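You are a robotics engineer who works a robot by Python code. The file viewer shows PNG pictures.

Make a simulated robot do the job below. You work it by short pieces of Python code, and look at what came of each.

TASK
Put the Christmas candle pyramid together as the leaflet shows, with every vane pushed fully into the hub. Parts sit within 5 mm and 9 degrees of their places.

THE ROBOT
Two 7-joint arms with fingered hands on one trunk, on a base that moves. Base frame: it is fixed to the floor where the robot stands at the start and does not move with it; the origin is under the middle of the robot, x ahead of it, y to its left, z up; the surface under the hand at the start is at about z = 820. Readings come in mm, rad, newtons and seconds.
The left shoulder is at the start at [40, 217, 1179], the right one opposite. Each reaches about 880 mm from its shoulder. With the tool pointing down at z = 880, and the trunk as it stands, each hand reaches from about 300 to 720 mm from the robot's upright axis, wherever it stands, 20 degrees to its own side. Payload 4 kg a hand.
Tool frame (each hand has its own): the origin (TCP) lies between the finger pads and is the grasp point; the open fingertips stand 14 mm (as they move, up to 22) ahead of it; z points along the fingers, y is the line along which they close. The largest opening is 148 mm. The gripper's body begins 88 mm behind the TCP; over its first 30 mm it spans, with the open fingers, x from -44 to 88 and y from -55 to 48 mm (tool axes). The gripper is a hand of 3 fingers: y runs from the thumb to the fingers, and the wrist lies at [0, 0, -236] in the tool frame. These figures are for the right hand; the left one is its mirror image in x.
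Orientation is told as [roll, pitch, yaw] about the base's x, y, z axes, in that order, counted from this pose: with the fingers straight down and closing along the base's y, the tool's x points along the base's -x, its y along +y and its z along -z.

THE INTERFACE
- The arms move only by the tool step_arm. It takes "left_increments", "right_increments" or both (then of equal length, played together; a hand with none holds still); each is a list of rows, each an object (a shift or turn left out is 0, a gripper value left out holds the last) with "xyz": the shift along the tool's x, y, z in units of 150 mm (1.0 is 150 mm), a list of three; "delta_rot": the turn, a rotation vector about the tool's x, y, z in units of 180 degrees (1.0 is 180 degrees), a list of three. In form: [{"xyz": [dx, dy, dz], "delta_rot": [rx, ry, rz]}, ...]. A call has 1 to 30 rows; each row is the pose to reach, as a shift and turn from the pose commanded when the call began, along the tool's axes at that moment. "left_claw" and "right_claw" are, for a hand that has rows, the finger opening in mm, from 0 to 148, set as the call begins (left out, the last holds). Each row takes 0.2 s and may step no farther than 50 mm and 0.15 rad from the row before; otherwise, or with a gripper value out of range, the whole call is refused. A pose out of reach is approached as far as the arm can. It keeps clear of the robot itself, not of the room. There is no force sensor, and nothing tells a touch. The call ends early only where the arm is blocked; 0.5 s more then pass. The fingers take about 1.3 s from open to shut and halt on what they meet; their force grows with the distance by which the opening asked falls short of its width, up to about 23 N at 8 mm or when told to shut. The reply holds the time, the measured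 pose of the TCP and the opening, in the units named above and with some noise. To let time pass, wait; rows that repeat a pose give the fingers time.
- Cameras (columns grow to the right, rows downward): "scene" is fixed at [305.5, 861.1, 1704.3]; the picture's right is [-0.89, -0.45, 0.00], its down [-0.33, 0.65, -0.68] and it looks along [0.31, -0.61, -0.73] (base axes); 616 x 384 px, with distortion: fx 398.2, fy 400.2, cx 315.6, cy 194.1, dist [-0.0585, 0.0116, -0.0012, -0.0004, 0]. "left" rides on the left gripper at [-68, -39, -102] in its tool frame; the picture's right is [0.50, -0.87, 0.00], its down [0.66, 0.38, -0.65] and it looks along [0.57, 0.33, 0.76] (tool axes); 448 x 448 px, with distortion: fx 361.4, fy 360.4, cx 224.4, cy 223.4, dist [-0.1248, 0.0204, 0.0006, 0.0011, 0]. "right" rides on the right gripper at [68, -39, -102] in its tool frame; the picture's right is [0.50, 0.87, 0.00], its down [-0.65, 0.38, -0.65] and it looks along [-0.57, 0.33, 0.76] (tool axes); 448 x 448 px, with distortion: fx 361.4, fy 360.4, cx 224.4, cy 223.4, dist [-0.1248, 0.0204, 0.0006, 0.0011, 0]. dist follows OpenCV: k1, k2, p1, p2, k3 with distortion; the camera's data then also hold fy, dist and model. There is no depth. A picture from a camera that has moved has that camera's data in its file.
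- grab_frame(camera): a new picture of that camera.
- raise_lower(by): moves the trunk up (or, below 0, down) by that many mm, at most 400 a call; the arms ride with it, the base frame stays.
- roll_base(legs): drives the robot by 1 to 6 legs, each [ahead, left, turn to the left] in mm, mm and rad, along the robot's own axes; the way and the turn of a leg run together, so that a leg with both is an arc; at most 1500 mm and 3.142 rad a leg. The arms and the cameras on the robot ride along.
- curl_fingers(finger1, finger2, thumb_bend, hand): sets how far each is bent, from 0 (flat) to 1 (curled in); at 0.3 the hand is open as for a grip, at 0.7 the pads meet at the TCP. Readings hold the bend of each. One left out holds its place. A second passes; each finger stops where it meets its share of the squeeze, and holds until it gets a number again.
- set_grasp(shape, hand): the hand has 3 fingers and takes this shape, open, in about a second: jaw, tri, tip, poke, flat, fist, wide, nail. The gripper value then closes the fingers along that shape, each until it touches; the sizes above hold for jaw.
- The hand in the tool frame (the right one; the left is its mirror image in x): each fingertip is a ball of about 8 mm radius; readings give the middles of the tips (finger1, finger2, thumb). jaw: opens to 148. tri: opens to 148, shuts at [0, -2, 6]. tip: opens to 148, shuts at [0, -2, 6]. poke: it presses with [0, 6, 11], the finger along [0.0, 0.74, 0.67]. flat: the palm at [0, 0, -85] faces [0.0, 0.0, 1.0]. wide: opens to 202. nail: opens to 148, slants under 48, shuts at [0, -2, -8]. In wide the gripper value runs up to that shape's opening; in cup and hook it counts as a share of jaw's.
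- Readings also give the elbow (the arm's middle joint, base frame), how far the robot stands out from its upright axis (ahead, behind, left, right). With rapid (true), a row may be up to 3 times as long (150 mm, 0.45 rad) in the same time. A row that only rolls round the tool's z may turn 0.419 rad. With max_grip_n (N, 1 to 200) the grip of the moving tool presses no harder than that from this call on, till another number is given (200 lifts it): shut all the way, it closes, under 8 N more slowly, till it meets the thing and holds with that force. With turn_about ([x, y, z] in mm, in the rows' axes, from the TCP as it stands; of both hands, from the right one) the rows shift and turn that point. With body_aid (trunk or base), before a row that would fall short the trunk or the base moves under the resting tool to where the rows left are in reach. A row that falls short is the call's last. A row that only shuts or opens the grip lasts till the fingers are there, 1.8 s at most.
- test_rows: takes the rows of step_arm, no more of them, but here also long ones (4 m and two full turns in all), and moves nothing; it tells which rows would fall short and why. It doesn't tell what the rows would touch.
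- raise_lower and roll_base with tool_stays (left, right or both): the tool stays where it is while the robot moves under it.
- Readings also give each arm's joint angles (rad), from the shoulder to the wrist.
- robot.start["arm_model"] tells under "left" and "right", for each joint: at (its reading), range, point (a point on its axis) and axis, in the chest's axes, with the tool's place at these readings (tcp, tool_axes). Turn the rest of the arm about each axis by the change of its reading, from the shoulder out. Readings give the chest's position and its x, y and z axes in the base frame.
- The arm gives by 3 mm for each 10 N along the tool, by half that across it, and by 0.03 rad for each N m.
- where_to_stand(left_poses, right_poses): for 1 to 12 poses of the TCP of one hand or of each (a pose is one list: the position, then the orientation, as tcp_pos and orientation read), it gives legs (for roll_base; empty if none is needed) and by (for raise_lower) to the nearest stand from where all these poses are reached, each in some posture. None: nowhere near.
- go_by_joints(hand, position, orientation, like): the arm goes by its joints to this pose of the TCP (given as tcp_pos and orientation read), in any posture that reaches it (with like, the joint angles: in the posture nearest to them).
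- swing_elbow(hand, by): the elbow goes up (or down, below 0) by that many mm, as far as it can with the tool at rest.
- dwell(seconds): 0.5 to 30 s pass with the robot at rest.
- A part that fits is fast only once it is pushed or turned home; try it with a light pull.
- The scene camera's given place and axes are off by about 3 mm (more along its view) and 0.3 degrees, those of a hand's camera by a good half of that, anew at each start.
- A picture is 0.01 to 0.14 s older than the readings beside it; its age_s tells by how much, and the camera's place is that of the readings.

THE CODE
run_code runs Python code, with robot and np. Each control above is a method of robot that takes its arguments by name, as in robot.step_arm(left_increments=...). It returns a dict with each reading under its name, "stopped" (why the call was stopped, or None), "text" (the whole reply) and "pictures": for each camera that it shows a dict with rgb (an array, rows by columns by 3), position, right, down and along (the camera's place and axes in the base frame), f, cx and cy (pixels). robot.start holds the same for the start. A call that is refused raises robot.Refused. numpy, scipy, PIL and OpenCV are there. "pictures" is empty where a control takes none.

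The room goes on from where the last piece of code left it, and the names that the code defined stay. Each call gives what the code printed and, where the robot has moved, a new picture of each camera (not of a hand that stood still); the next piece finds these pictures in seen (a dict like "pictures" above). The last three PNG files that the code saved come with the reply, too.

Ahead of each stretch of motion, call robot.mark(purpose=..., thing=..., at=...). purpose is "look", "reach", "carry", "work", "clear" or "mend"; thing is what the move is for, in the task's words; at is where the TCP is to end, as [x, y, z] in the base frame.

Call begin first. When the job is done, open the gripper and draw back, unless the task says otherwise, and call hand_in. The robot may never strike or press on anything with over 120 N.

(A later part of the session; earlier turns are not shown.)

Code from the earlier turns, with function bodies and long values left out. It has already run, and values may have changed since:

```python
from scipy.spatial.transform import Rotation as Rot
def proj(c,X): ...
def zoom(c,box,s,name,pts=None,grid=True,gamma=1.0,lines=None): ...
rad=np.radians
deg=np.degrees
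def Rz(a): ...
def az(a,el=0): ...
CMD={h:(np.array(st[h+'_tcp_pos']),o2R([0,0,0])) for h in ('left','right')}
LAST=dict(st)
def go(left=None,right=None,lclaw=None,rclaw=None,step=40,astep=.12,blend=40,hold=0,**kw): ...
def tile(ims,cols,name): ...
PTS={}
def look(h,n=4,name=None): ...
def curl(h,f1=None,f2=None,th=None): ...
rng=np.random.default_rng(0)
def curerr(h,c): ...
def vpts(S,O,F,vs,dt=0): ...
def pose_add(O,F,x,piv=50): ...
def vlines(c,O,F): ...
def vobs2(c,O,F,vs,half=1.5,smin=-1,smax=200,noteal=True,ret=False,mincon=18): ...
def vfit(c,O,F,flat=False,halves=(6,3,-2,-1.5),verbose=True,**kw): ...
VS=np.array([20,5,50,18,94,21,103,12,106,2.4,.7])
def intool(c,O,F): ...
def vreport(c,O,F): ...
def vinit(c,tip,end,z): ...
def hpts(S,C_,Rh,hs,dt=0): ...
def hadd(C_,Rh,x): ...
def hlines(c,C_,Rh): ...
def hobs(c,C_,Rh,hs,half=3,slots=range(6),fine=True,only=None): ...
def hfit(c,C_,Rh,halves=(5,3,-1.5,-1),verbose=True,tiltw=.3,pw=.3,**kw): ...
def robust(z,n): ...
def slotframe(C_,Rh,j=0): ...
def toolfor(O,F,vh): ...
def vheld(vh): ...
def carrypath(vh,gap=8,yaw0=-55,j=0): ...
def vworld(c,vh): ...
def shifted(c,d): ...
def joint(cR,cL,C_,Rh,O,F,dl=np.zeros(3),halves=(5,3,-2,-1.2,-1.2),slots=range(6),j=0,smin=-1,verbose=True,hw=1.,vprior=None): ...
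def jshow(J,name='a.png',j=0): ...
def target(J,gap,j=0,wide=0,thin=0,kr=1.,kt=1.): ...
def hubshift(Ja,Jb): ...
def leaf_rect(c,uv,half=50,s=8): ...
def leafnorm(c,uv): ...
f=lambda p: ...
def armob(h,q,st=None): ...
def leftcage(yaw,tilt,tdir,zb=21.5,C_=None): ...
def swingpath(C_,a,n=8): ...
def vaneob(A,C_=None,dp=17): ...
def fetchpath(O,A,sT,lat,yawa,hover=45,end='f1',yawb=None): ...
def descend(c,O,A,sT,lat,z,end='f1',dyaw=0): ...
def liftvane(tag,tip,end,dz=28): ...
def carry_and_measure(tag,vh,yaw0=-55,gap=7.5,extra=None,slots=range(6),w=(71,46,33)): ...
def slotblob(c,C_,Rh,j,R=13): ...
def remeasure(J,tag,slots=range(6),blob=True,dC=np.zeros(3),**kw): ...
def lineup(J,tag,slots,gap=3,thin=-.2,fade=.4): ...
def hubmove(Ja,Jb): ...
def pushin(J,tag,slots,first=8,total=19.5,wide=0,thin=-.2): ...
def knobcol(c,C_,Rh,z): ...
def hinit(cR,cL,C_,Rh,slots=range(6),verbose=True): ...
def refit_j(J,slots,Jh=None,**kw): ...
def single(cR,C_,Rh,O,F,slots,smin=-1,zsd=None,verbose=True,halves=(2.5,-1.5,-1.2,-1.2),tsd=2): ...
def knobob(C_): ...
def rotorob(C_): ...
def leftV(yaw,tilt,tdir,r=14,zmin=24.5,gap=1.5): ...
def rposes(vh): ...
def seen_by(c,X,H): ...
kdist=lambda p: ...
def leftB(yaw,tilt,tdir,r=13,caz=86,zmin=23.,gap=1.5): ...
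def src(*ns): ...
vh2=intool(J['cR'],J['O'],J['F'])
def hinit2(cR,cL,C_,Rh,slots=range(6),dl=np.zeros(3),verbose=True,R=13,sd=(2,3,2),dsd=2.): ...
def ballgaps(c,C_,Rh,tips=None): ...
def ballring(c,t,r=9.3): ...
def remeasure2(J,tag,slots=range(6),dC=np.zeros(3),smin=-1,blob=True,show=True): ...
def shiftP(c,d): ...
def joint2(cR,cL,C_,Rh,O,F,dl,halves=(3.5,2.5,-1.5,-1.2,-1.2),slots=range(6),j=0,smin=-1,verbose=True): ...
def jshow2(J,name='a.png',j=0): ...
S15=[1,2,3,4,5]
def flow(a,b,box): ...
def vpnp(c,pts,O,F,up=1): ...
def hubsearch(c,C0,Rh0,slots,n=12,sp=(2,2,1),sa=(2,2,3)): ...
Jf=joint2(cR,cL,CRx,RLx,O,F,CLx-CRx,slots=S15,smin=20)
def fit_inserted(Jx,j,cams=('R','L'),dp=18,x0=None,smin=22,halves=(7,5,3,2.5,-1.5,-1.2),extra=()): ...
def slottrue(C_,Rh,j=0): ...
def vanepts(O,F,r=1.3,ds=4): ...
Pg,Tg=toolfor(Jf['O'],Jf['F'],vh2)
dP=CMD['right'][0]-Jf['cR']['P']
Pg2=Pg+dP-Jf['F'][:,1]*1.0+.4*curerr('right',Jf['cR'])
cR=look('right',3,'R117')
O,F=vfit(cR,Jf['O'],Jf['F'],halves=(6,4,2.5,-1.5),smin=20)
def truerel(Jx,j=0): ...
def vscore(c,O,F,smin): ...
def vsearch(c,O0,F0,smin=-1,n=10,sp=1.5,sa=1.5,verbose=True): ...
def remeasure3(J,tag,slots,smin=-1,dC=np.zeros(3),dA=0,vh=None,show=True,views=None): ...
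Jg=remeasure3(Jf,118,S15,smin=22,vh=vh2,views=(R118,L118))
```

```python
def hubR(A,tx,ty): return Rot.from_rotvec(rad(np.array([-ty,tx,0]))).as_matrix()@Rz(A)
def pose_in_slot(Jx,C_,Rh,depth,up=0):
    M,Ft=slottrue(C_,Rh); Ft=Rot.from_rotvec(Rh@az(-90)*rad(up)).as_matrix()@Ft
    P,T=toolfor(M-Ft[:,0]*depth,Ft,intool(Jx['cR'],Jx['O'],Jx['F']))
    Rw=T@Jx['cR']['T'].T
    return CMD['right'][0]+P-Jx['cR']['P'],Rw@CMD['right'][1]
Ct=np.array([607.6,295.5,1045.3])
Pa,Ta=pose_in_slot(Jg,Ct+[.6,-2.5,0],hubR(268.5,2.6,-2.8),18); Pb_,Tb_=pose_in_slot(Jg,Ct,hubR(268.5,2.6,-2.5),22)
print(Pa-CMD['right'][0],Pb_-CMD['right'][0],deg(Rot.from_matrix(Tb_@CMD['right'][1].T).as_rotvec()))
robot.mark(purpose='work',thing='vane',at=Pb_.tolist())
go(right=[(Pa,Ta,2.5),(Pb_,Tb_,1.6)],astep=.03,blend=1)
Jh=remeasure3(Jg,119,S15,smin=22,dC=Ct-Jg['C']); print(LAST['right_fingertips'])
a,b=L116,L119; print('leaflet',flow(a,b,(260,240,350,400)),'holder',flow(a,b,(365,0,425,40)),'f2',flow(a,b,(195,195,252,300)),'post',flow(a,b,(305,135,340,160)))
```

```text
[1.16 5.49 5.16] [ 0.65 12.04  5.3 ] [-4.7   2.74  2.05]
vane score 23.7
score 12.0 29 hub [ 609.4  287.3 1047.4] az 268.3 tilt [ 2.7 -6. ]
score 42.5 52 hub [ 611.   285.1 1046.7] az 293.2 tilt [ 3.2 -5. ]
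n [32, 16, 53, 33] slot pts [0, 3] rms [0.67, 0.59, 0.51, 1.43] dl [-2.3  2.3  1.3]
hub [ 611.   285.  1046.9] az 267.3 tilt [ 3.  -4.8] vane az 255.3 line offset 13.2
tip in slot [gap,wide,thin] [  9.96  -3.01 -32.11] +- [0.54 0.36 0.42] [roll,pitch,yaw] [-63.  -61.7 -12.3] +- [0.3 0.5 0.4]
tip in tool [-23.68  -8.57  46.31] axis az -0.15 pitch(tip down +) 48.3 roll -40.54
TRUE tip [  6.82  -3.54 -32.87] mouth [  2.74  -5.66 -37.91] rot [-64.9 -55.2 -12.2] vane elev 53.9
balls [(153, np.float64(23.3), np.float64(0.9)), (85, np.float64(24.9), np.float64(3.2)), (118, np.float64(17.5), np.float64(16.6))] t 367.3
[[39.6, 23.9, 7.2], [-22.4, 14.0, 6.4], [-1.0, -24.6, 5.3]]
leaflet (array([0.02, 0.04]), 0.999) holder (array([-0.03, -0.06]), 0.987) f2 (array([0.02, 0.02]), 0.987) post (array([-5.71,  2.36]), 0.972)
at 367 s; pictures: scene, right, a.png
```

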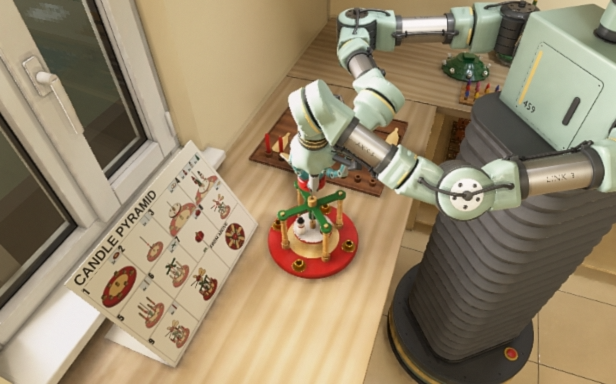

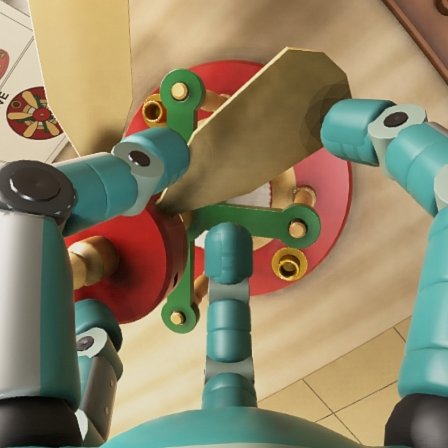

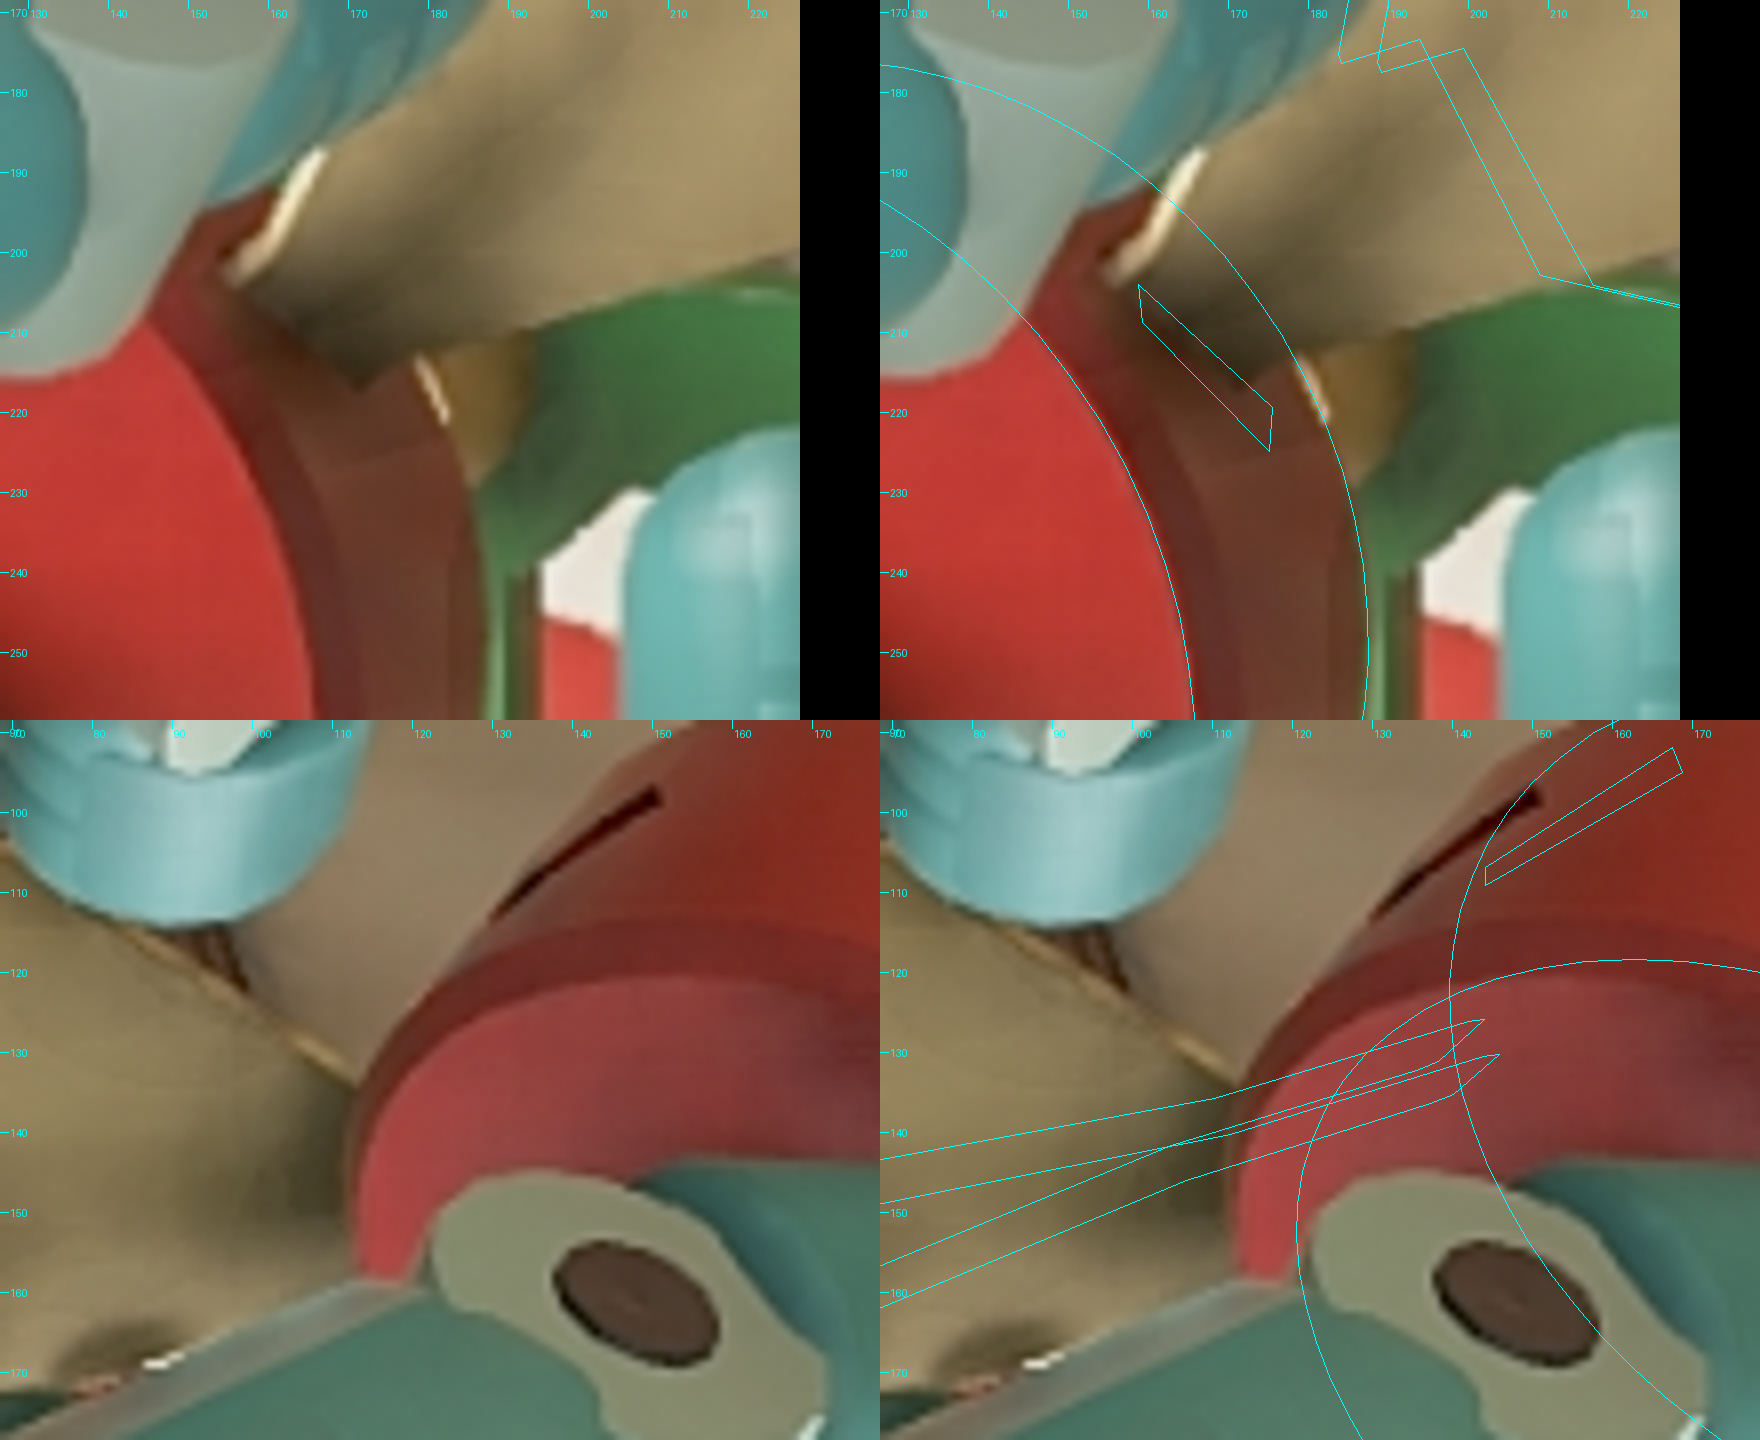

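```python
PR,TR=CMD['right']
P1=PR-TR[:,2]*12+[0,-3,0]
robot.mark(purpose='mend',thing='vane',at=P1.tolist())
go(right=[(P1,TR,3)])
curl('right',.38,.55,.55)
cR=look('right',3,'R120'); cL=look('left',3,'L120')
CLx,RLx=hubsearch(cL,Jf['C']+Jf['dl'],Rz(3)@Jf['Rh'],S15,n=14,sa=(2,2,6))
CRx,RRx=hubsearch(cR,CLx-Jf['dl'],RLx,S15,n=5,sp=(1,1,1),sa=(.7,.7,.5))
M,Fs=slotframe(CRx,RLx); F0=Fs@Rot.from_rotvec(rad(np.array([0,-2.7,0]))).as_matrix()
O,F=vsearch(cR,M-F0[:,0]*18,F0,smin=21)
Ji=joint2(cR,cL,CRx,RLx,O,F,CLx-CRx,slots=S15,smin=21,halves=(2.5,-1.5,-1.2,-1.2)); truerel(Ji); jshow2(Ji)
O1,F1=fit_inserted(Ji,1,dp=17,x0=[0,-2.8,0])
```

```text
right width 73.6 [[56.9, 33.0, 5.6], [-31.5, 18.1, 5.5], [0.0, -34.7, 5.5]] [0.39, 0.55, 0.55] t 370.1
score 29.3 48 hub [ 610.3  283.4 1045.5] az 264.3 tilt [ 0.9 -5.3]
score 16.3 56 hub [ 611.1  285.2 1045.6] az 297.1 tilt [ 3.5 -5.1]
vane score 19.4
n [38, 11, 61, 49] slot pts [0, 10] rms [0.97, 0.54, 0.74, 1.09] dl [-2.  -1.3  0. ]
hub [ 611.6  285.2 1046.2] az 264.3 tilt [ 1.5 -5.2] vane az 261.4 line offset 4.4
tip in slot [gap,wide,thin] [ -5.9  -11.5  -25.11] +- [0.37 0.49 0.31] [roll,pitch,yaw] [-13.6 -35.5  14.4] +- [0.7 0.4 0.6]
tip in tool [-42.87  -8.3   48.99] axis az 12.41 pitch(tip down +) 29.43 roll -12.01
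TRUE tip [ -8.85 -11.03 -24.44] mouth [ -1.34  -8.83 -20.31] rot [-14.  -30.   11.4] vane elev 33.2
slot 1 n [5, 7] rms 1.47 tip [-18.69   0.39   0.21] rot [-2.5  2.1 -1.4] sd [0.7 0.4 1.7 2.9 2.5 0.7]
at 370 s; pictures: scene, right, a.png
```

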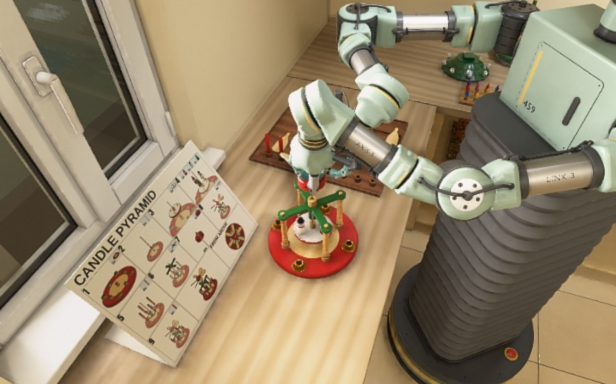

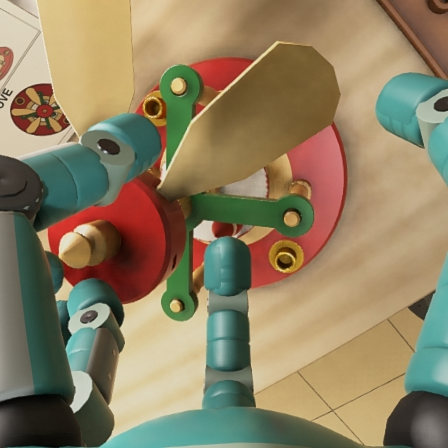

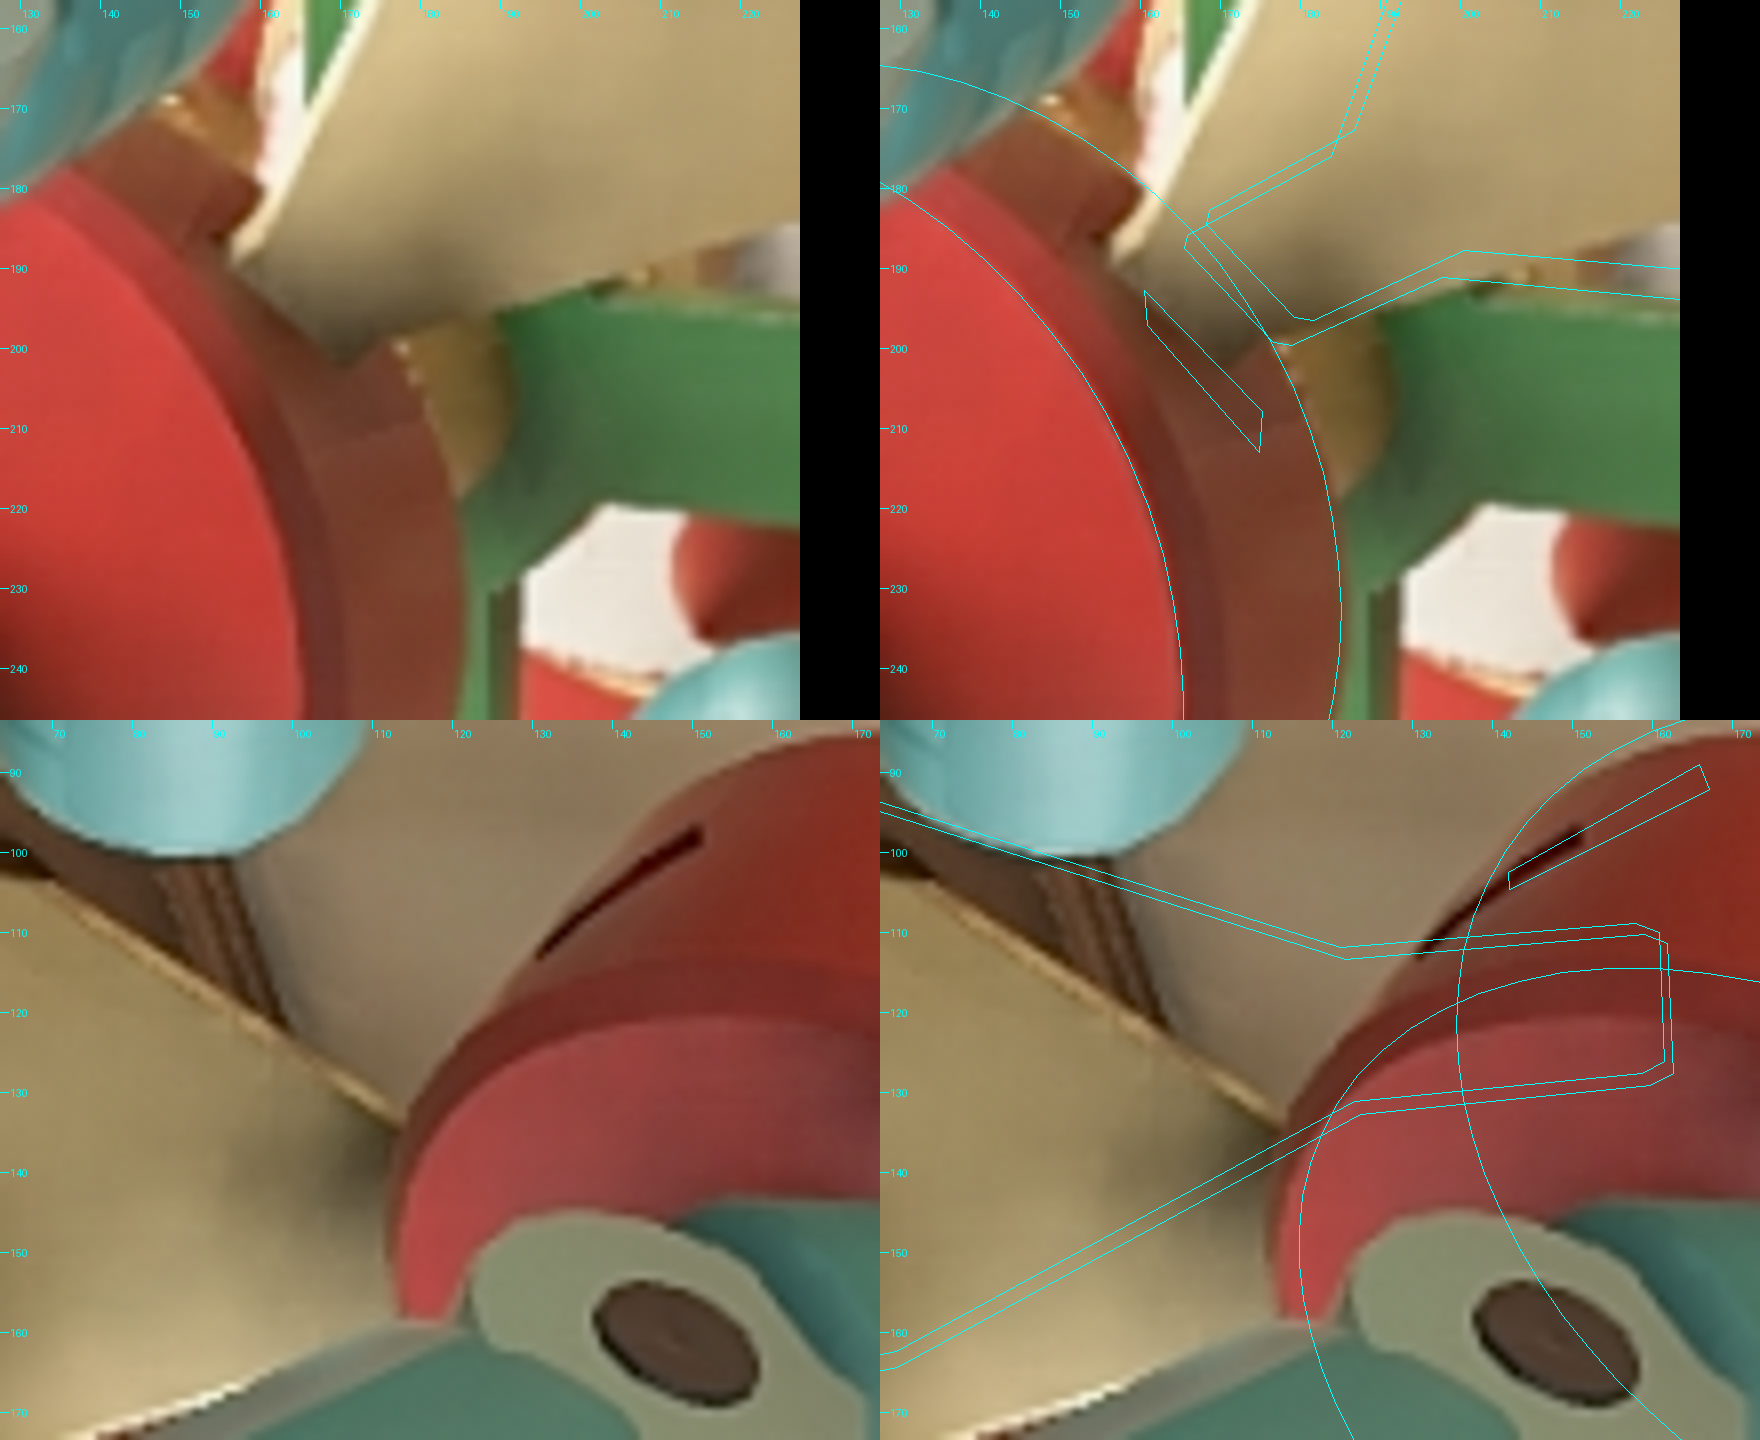

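```python
CLx,RLx=hubsearch(cL,np.array([611,281,1045.]),hubR(274,3.5,-5),S15,n=20,sa=(1.5,1.5,3))
CRx,RRx=hubsearch(cR,np.array([611,285,1045.6]),RLx,S15,n=5,sp=(1,1,1),sa=(.7,.7,.5))
zoom(cL,(0,0,448,300),4,'a.png',lines=hlines(cL,CLx,RLx))
zoom(cR,(20,0,380,340),4,'b.png',lines=hlines(cR,CRx,RLx))
print(PTS.keys())
```

```text
score 69.8 86 hub [ 612.3  281.5 1044.9] az 273.4 tilt [ 3.7 -5. ]
score 13.0 38 hub [ 612.3  284.6 1045.2] az 298.2 tilt [ 1.8 -3.6]
dict_keys(['cand3', 'cand4', 'collar', 'crossboss', 'crossh1', 'crossh2', 'disc', 'leafc', 'peg1', 'peg2', 'peg3', 'post1', 'post2', 'post3', 'post4', 'shaftbot', 'shaftend', 'snow', 'traycorner', 'tree', 'v1tip', 'v2tip', 'v3a', 'v3b', 'v3c', 'v3d', 'v3tip', 'v4tip', 'v6tip', 'bearing', 'ps_a', 'ps_b', 'ps_c', 'ps_d', 'cs_a', 'cs_b', 'cs_d', 'cs_c', 'ctop', 'stop', 'santa', 'v5a', 'v5b', 'v5c', 'v5tip', 'dboss', 'pgA', 'pgB', 'pgC', 'santa tip_now', 'pgC_now', 'pgB_now', 'tree tip_now'])
at 370 s; pictures: a.png, b.png
```

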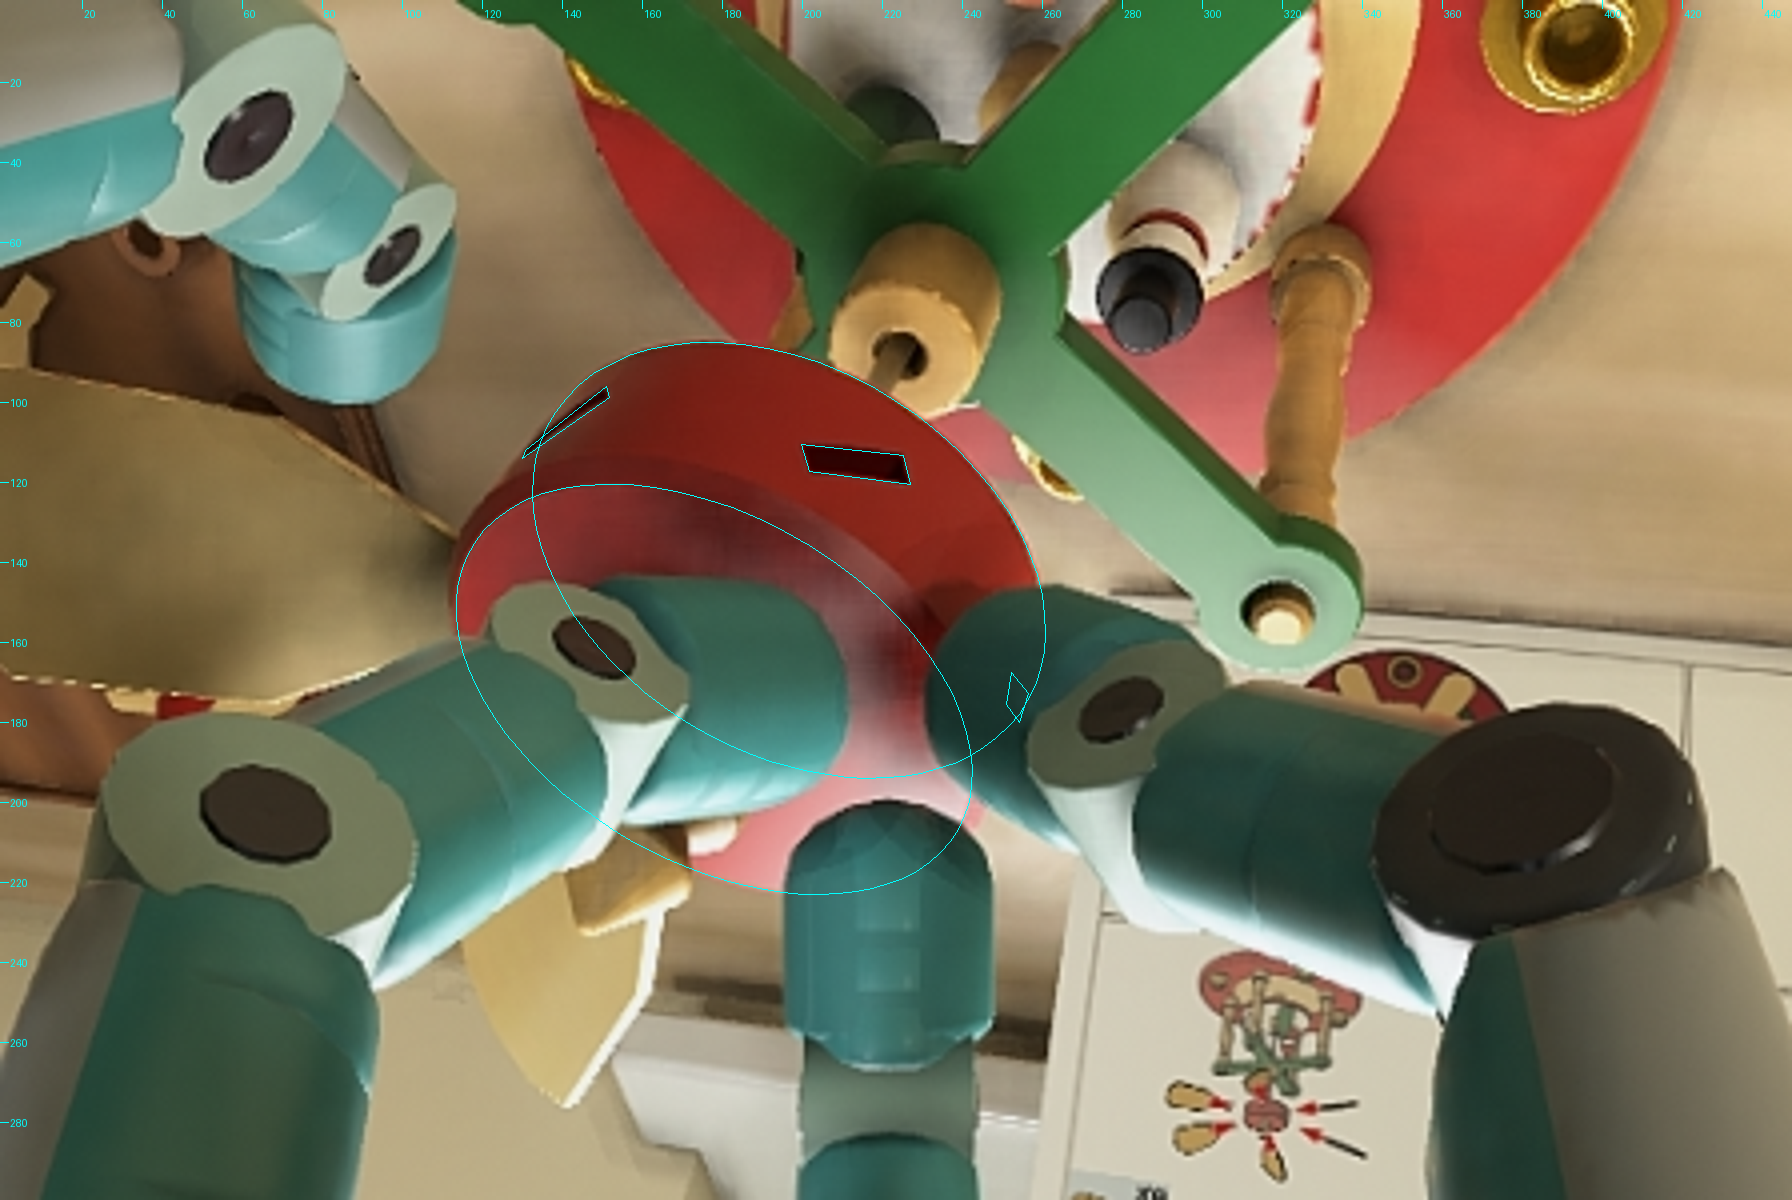

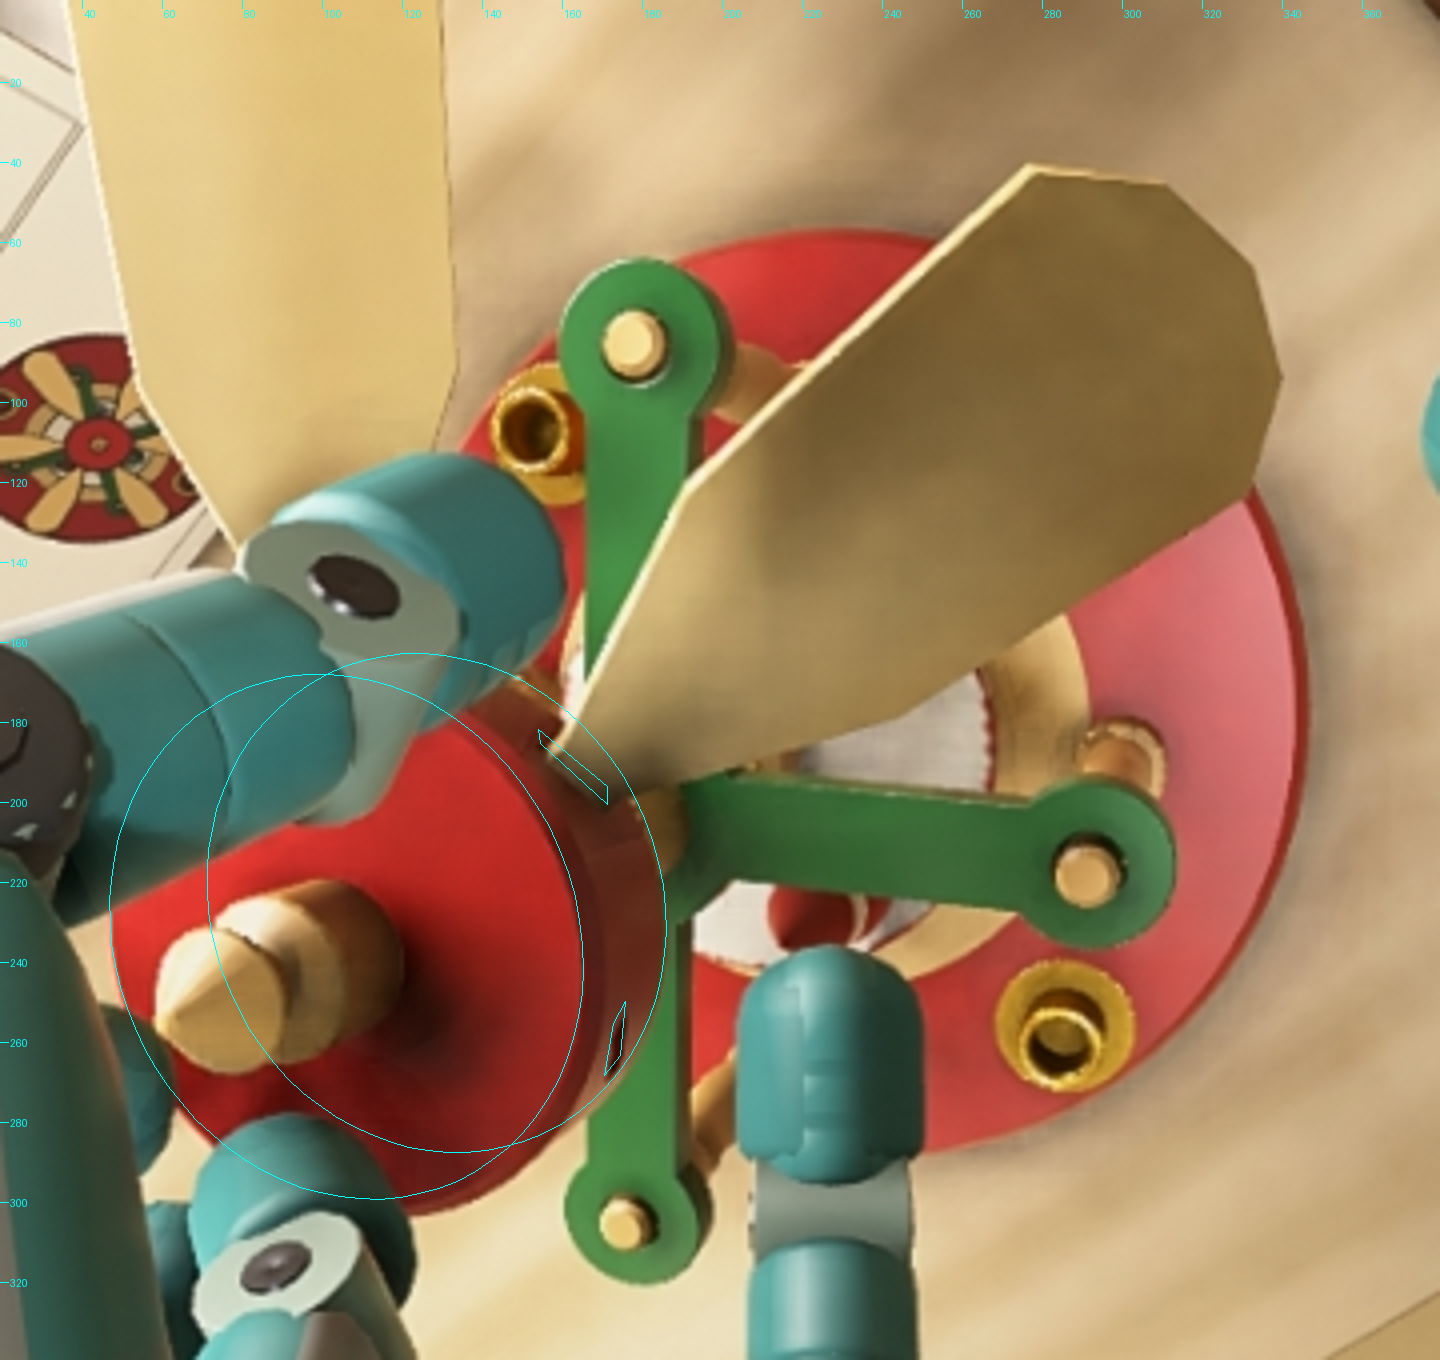

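```python
cs=look('scene',4,'S120')
tile([zoom(L116,(290,120,360,180),12,None),zoom(L120,(290,120,360,180),12,None),zoom(R117,(150,270,220,350),10,None),zoom(R120,(145,260,215,340),10,None)],2,'a.png')
zoom(cs,(255,160,370,290),12,'b.png')
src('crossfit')
print({k:np.round(PTS[k],1) for k in('ps_a','ps_b','ps_c','ps_d','cs_a','cs_b','cs_c','cs_d','bearing')})
```

```text
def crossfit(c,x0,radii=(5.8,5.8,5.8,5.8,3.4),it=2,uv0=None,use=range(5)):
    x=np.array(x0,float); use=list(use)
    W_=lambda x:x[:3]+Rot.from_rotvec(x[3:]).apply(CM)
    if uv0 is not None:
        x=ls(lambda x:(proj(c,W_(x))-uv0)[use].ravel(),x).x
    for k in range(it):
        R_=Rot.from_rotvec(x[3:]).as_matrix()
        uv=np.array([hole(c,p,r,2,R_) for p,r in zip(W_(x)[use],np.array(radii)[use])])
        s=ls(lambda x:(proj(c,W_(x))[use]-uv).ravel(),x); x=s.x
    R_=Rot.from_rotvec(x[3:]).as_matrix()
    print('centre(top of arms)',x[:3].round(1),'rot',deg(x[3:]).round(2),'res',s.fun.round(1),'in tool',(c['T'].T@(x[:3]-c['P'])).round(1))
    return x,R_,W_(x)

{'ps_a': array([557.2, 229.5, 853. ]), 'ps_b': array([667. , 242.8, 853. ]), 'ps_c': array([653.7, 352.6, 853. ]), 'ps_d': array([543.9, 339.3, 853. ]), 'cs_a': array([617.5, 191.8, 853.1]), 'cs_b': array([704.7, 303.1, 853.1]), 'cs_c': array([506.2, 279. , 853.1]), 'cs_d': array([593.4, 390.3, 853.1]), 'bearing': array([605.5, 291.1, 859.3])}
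at 370 s; pictures: a.png, b.png
```

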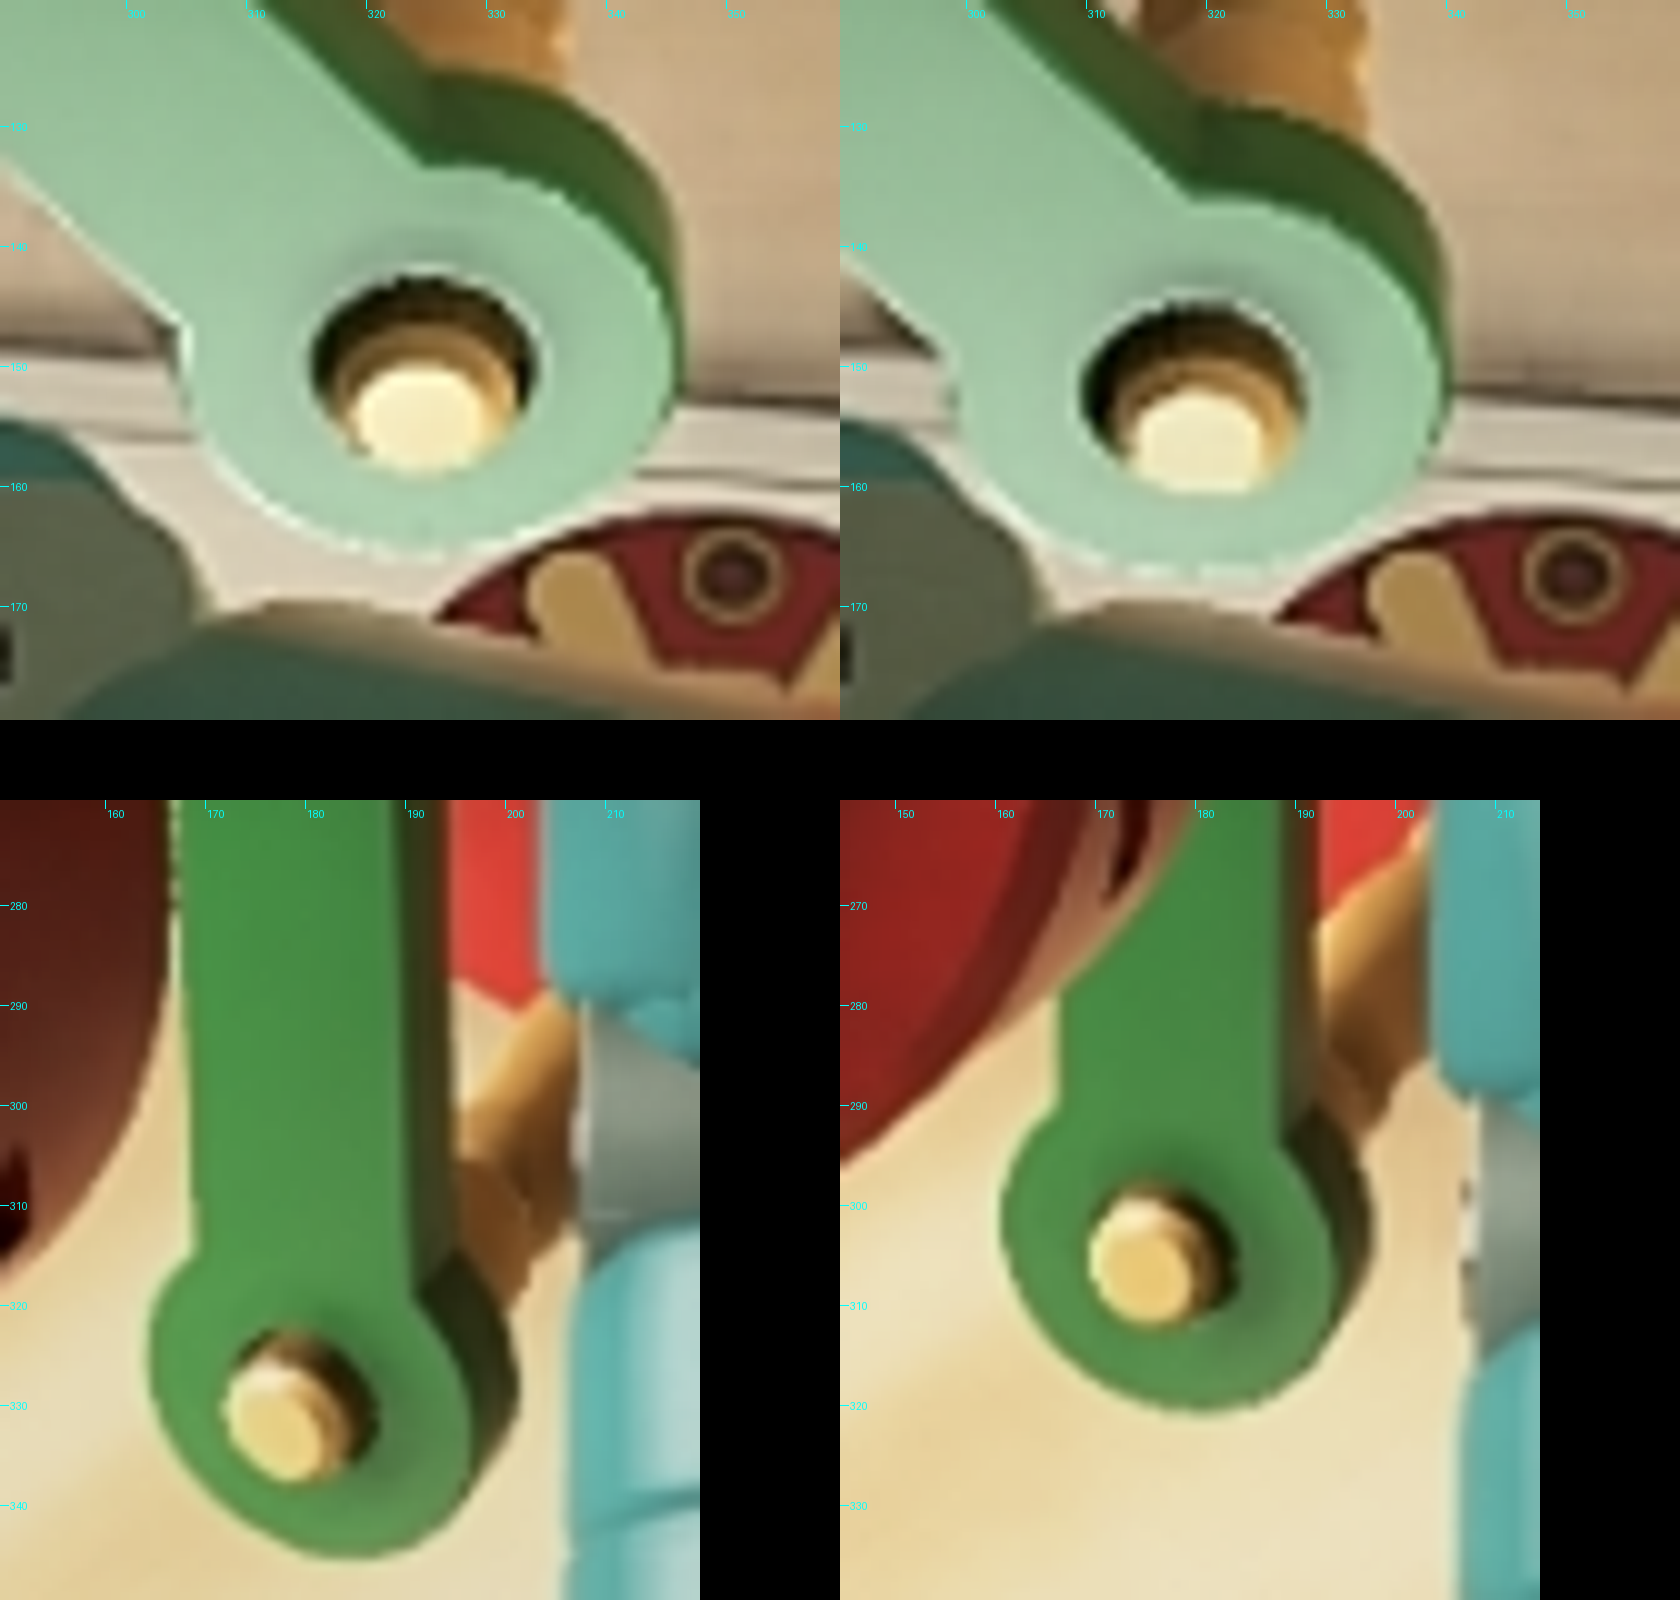

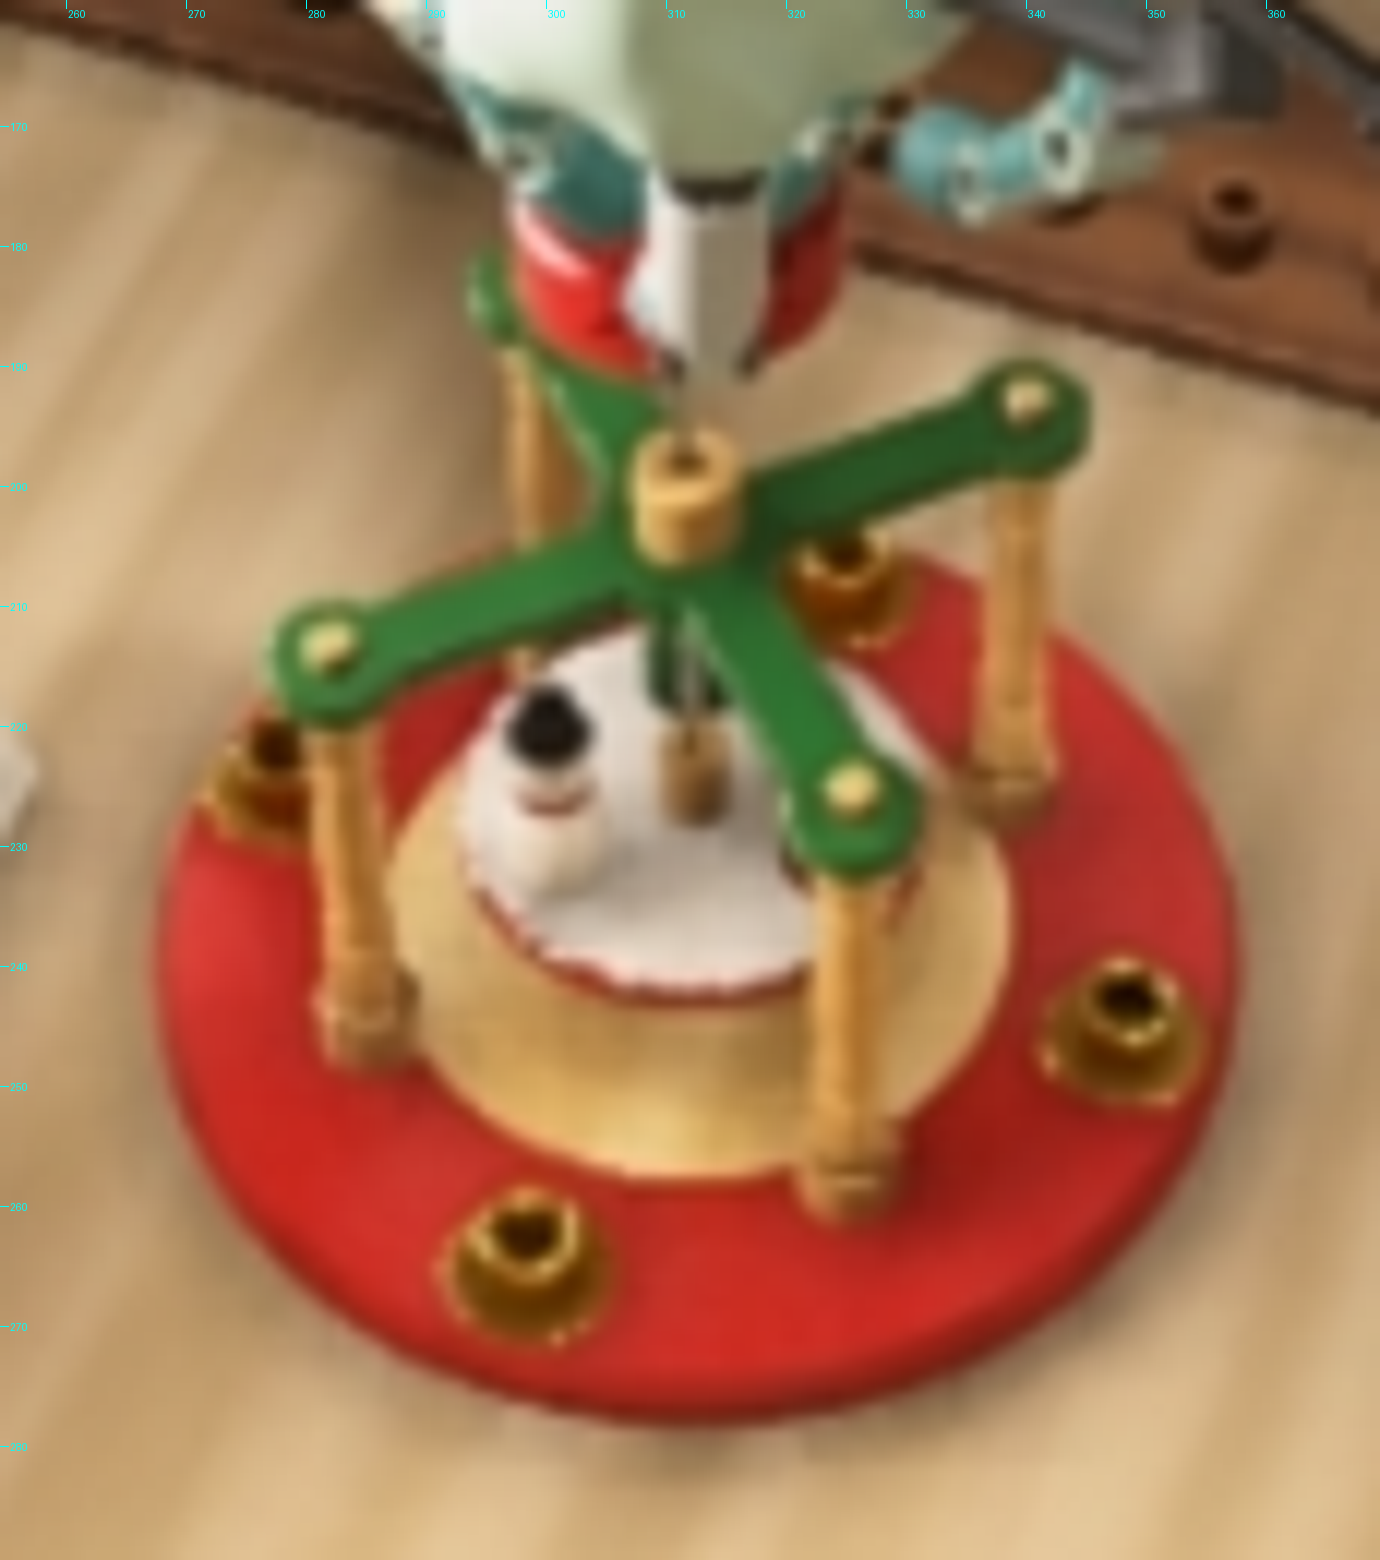

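```python
O,F=vpnp(cR,[(20.14,5,159,187),(50.44,18.12,191.5,122),(94.7,21.1,277.5,42),(103.9,12,311,46),(106.9,0,333,66),(103.9,-12,340,94),(94.7,-21.1,332,123),(50.44,-18.12,245,178)],Jf['O'],Jf['F'])
O,F=vfit(cR,O,F,halves=(2.5,-1.5,-1.2),smin=20)
CRx,RRx=hubsearch(cR,np.array([611.5,285.3,1045.6]),RLx,[],n=6,sp=(.7,.7,.7),sa=(.5,.5,.1))
Ji=joint2(cR,cL,CRx,RLx,O,F,CLx-CRx,slots=S15,smin=21,halves=(2.5,-1.5,-1.2,-1.2)); truerel(Ji); jshow2(Ji)
O1,F1=fit_inserted(Ji,1,dp=17,x0=[0,-2.8,0])
```

```text
pnp rms 0.41
n 87 rms 0.16 sd [0.07 0.11 0.23 0.35 0.33 0.19]
score 9.2 26 hub [ 613.4  284.1 1045. ] az 297.7 tilt [ 0.5 -1.1]
n [89, 36, 34, 87] slot pts [0, 18] rms [0.39, 0.47, 0.92, 0.55] dl [ 0.8 -4.   0. ]
hub [ 611.5  285.5 1044.9] az 273.4 tilt [ 3.6 -5.1] vane az 272.1 line offset 0.1
tip in slot [gap,wide,thin] [-18.44  -1.2   -1.52] +- [0.16 0.2  0.33] [roll,pitch,yaw] [ 0.9 -3.4  0.6] +- [0.4 0.4 0.2]
tip in tool [-47.59 -22.08  25.9 ] axis az 21.51 pitch(tip down +) -6.19 roll 3.99
TRUE tip [-18.54  -0.03   0.14] mouth [-0.04 -1.02 -0.43] rot [ 0.8  1.7 -3.1] vane elev -2.1
slot 1 n [33, 50] rms 1.04 tip [-16.44   1.11  -0.79] rot [ 1.2 -2.5 -1.8] sd [0.2 0.1 0.1 0.4 0.1 0.1]
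at 370 s; pictures: a.png
```

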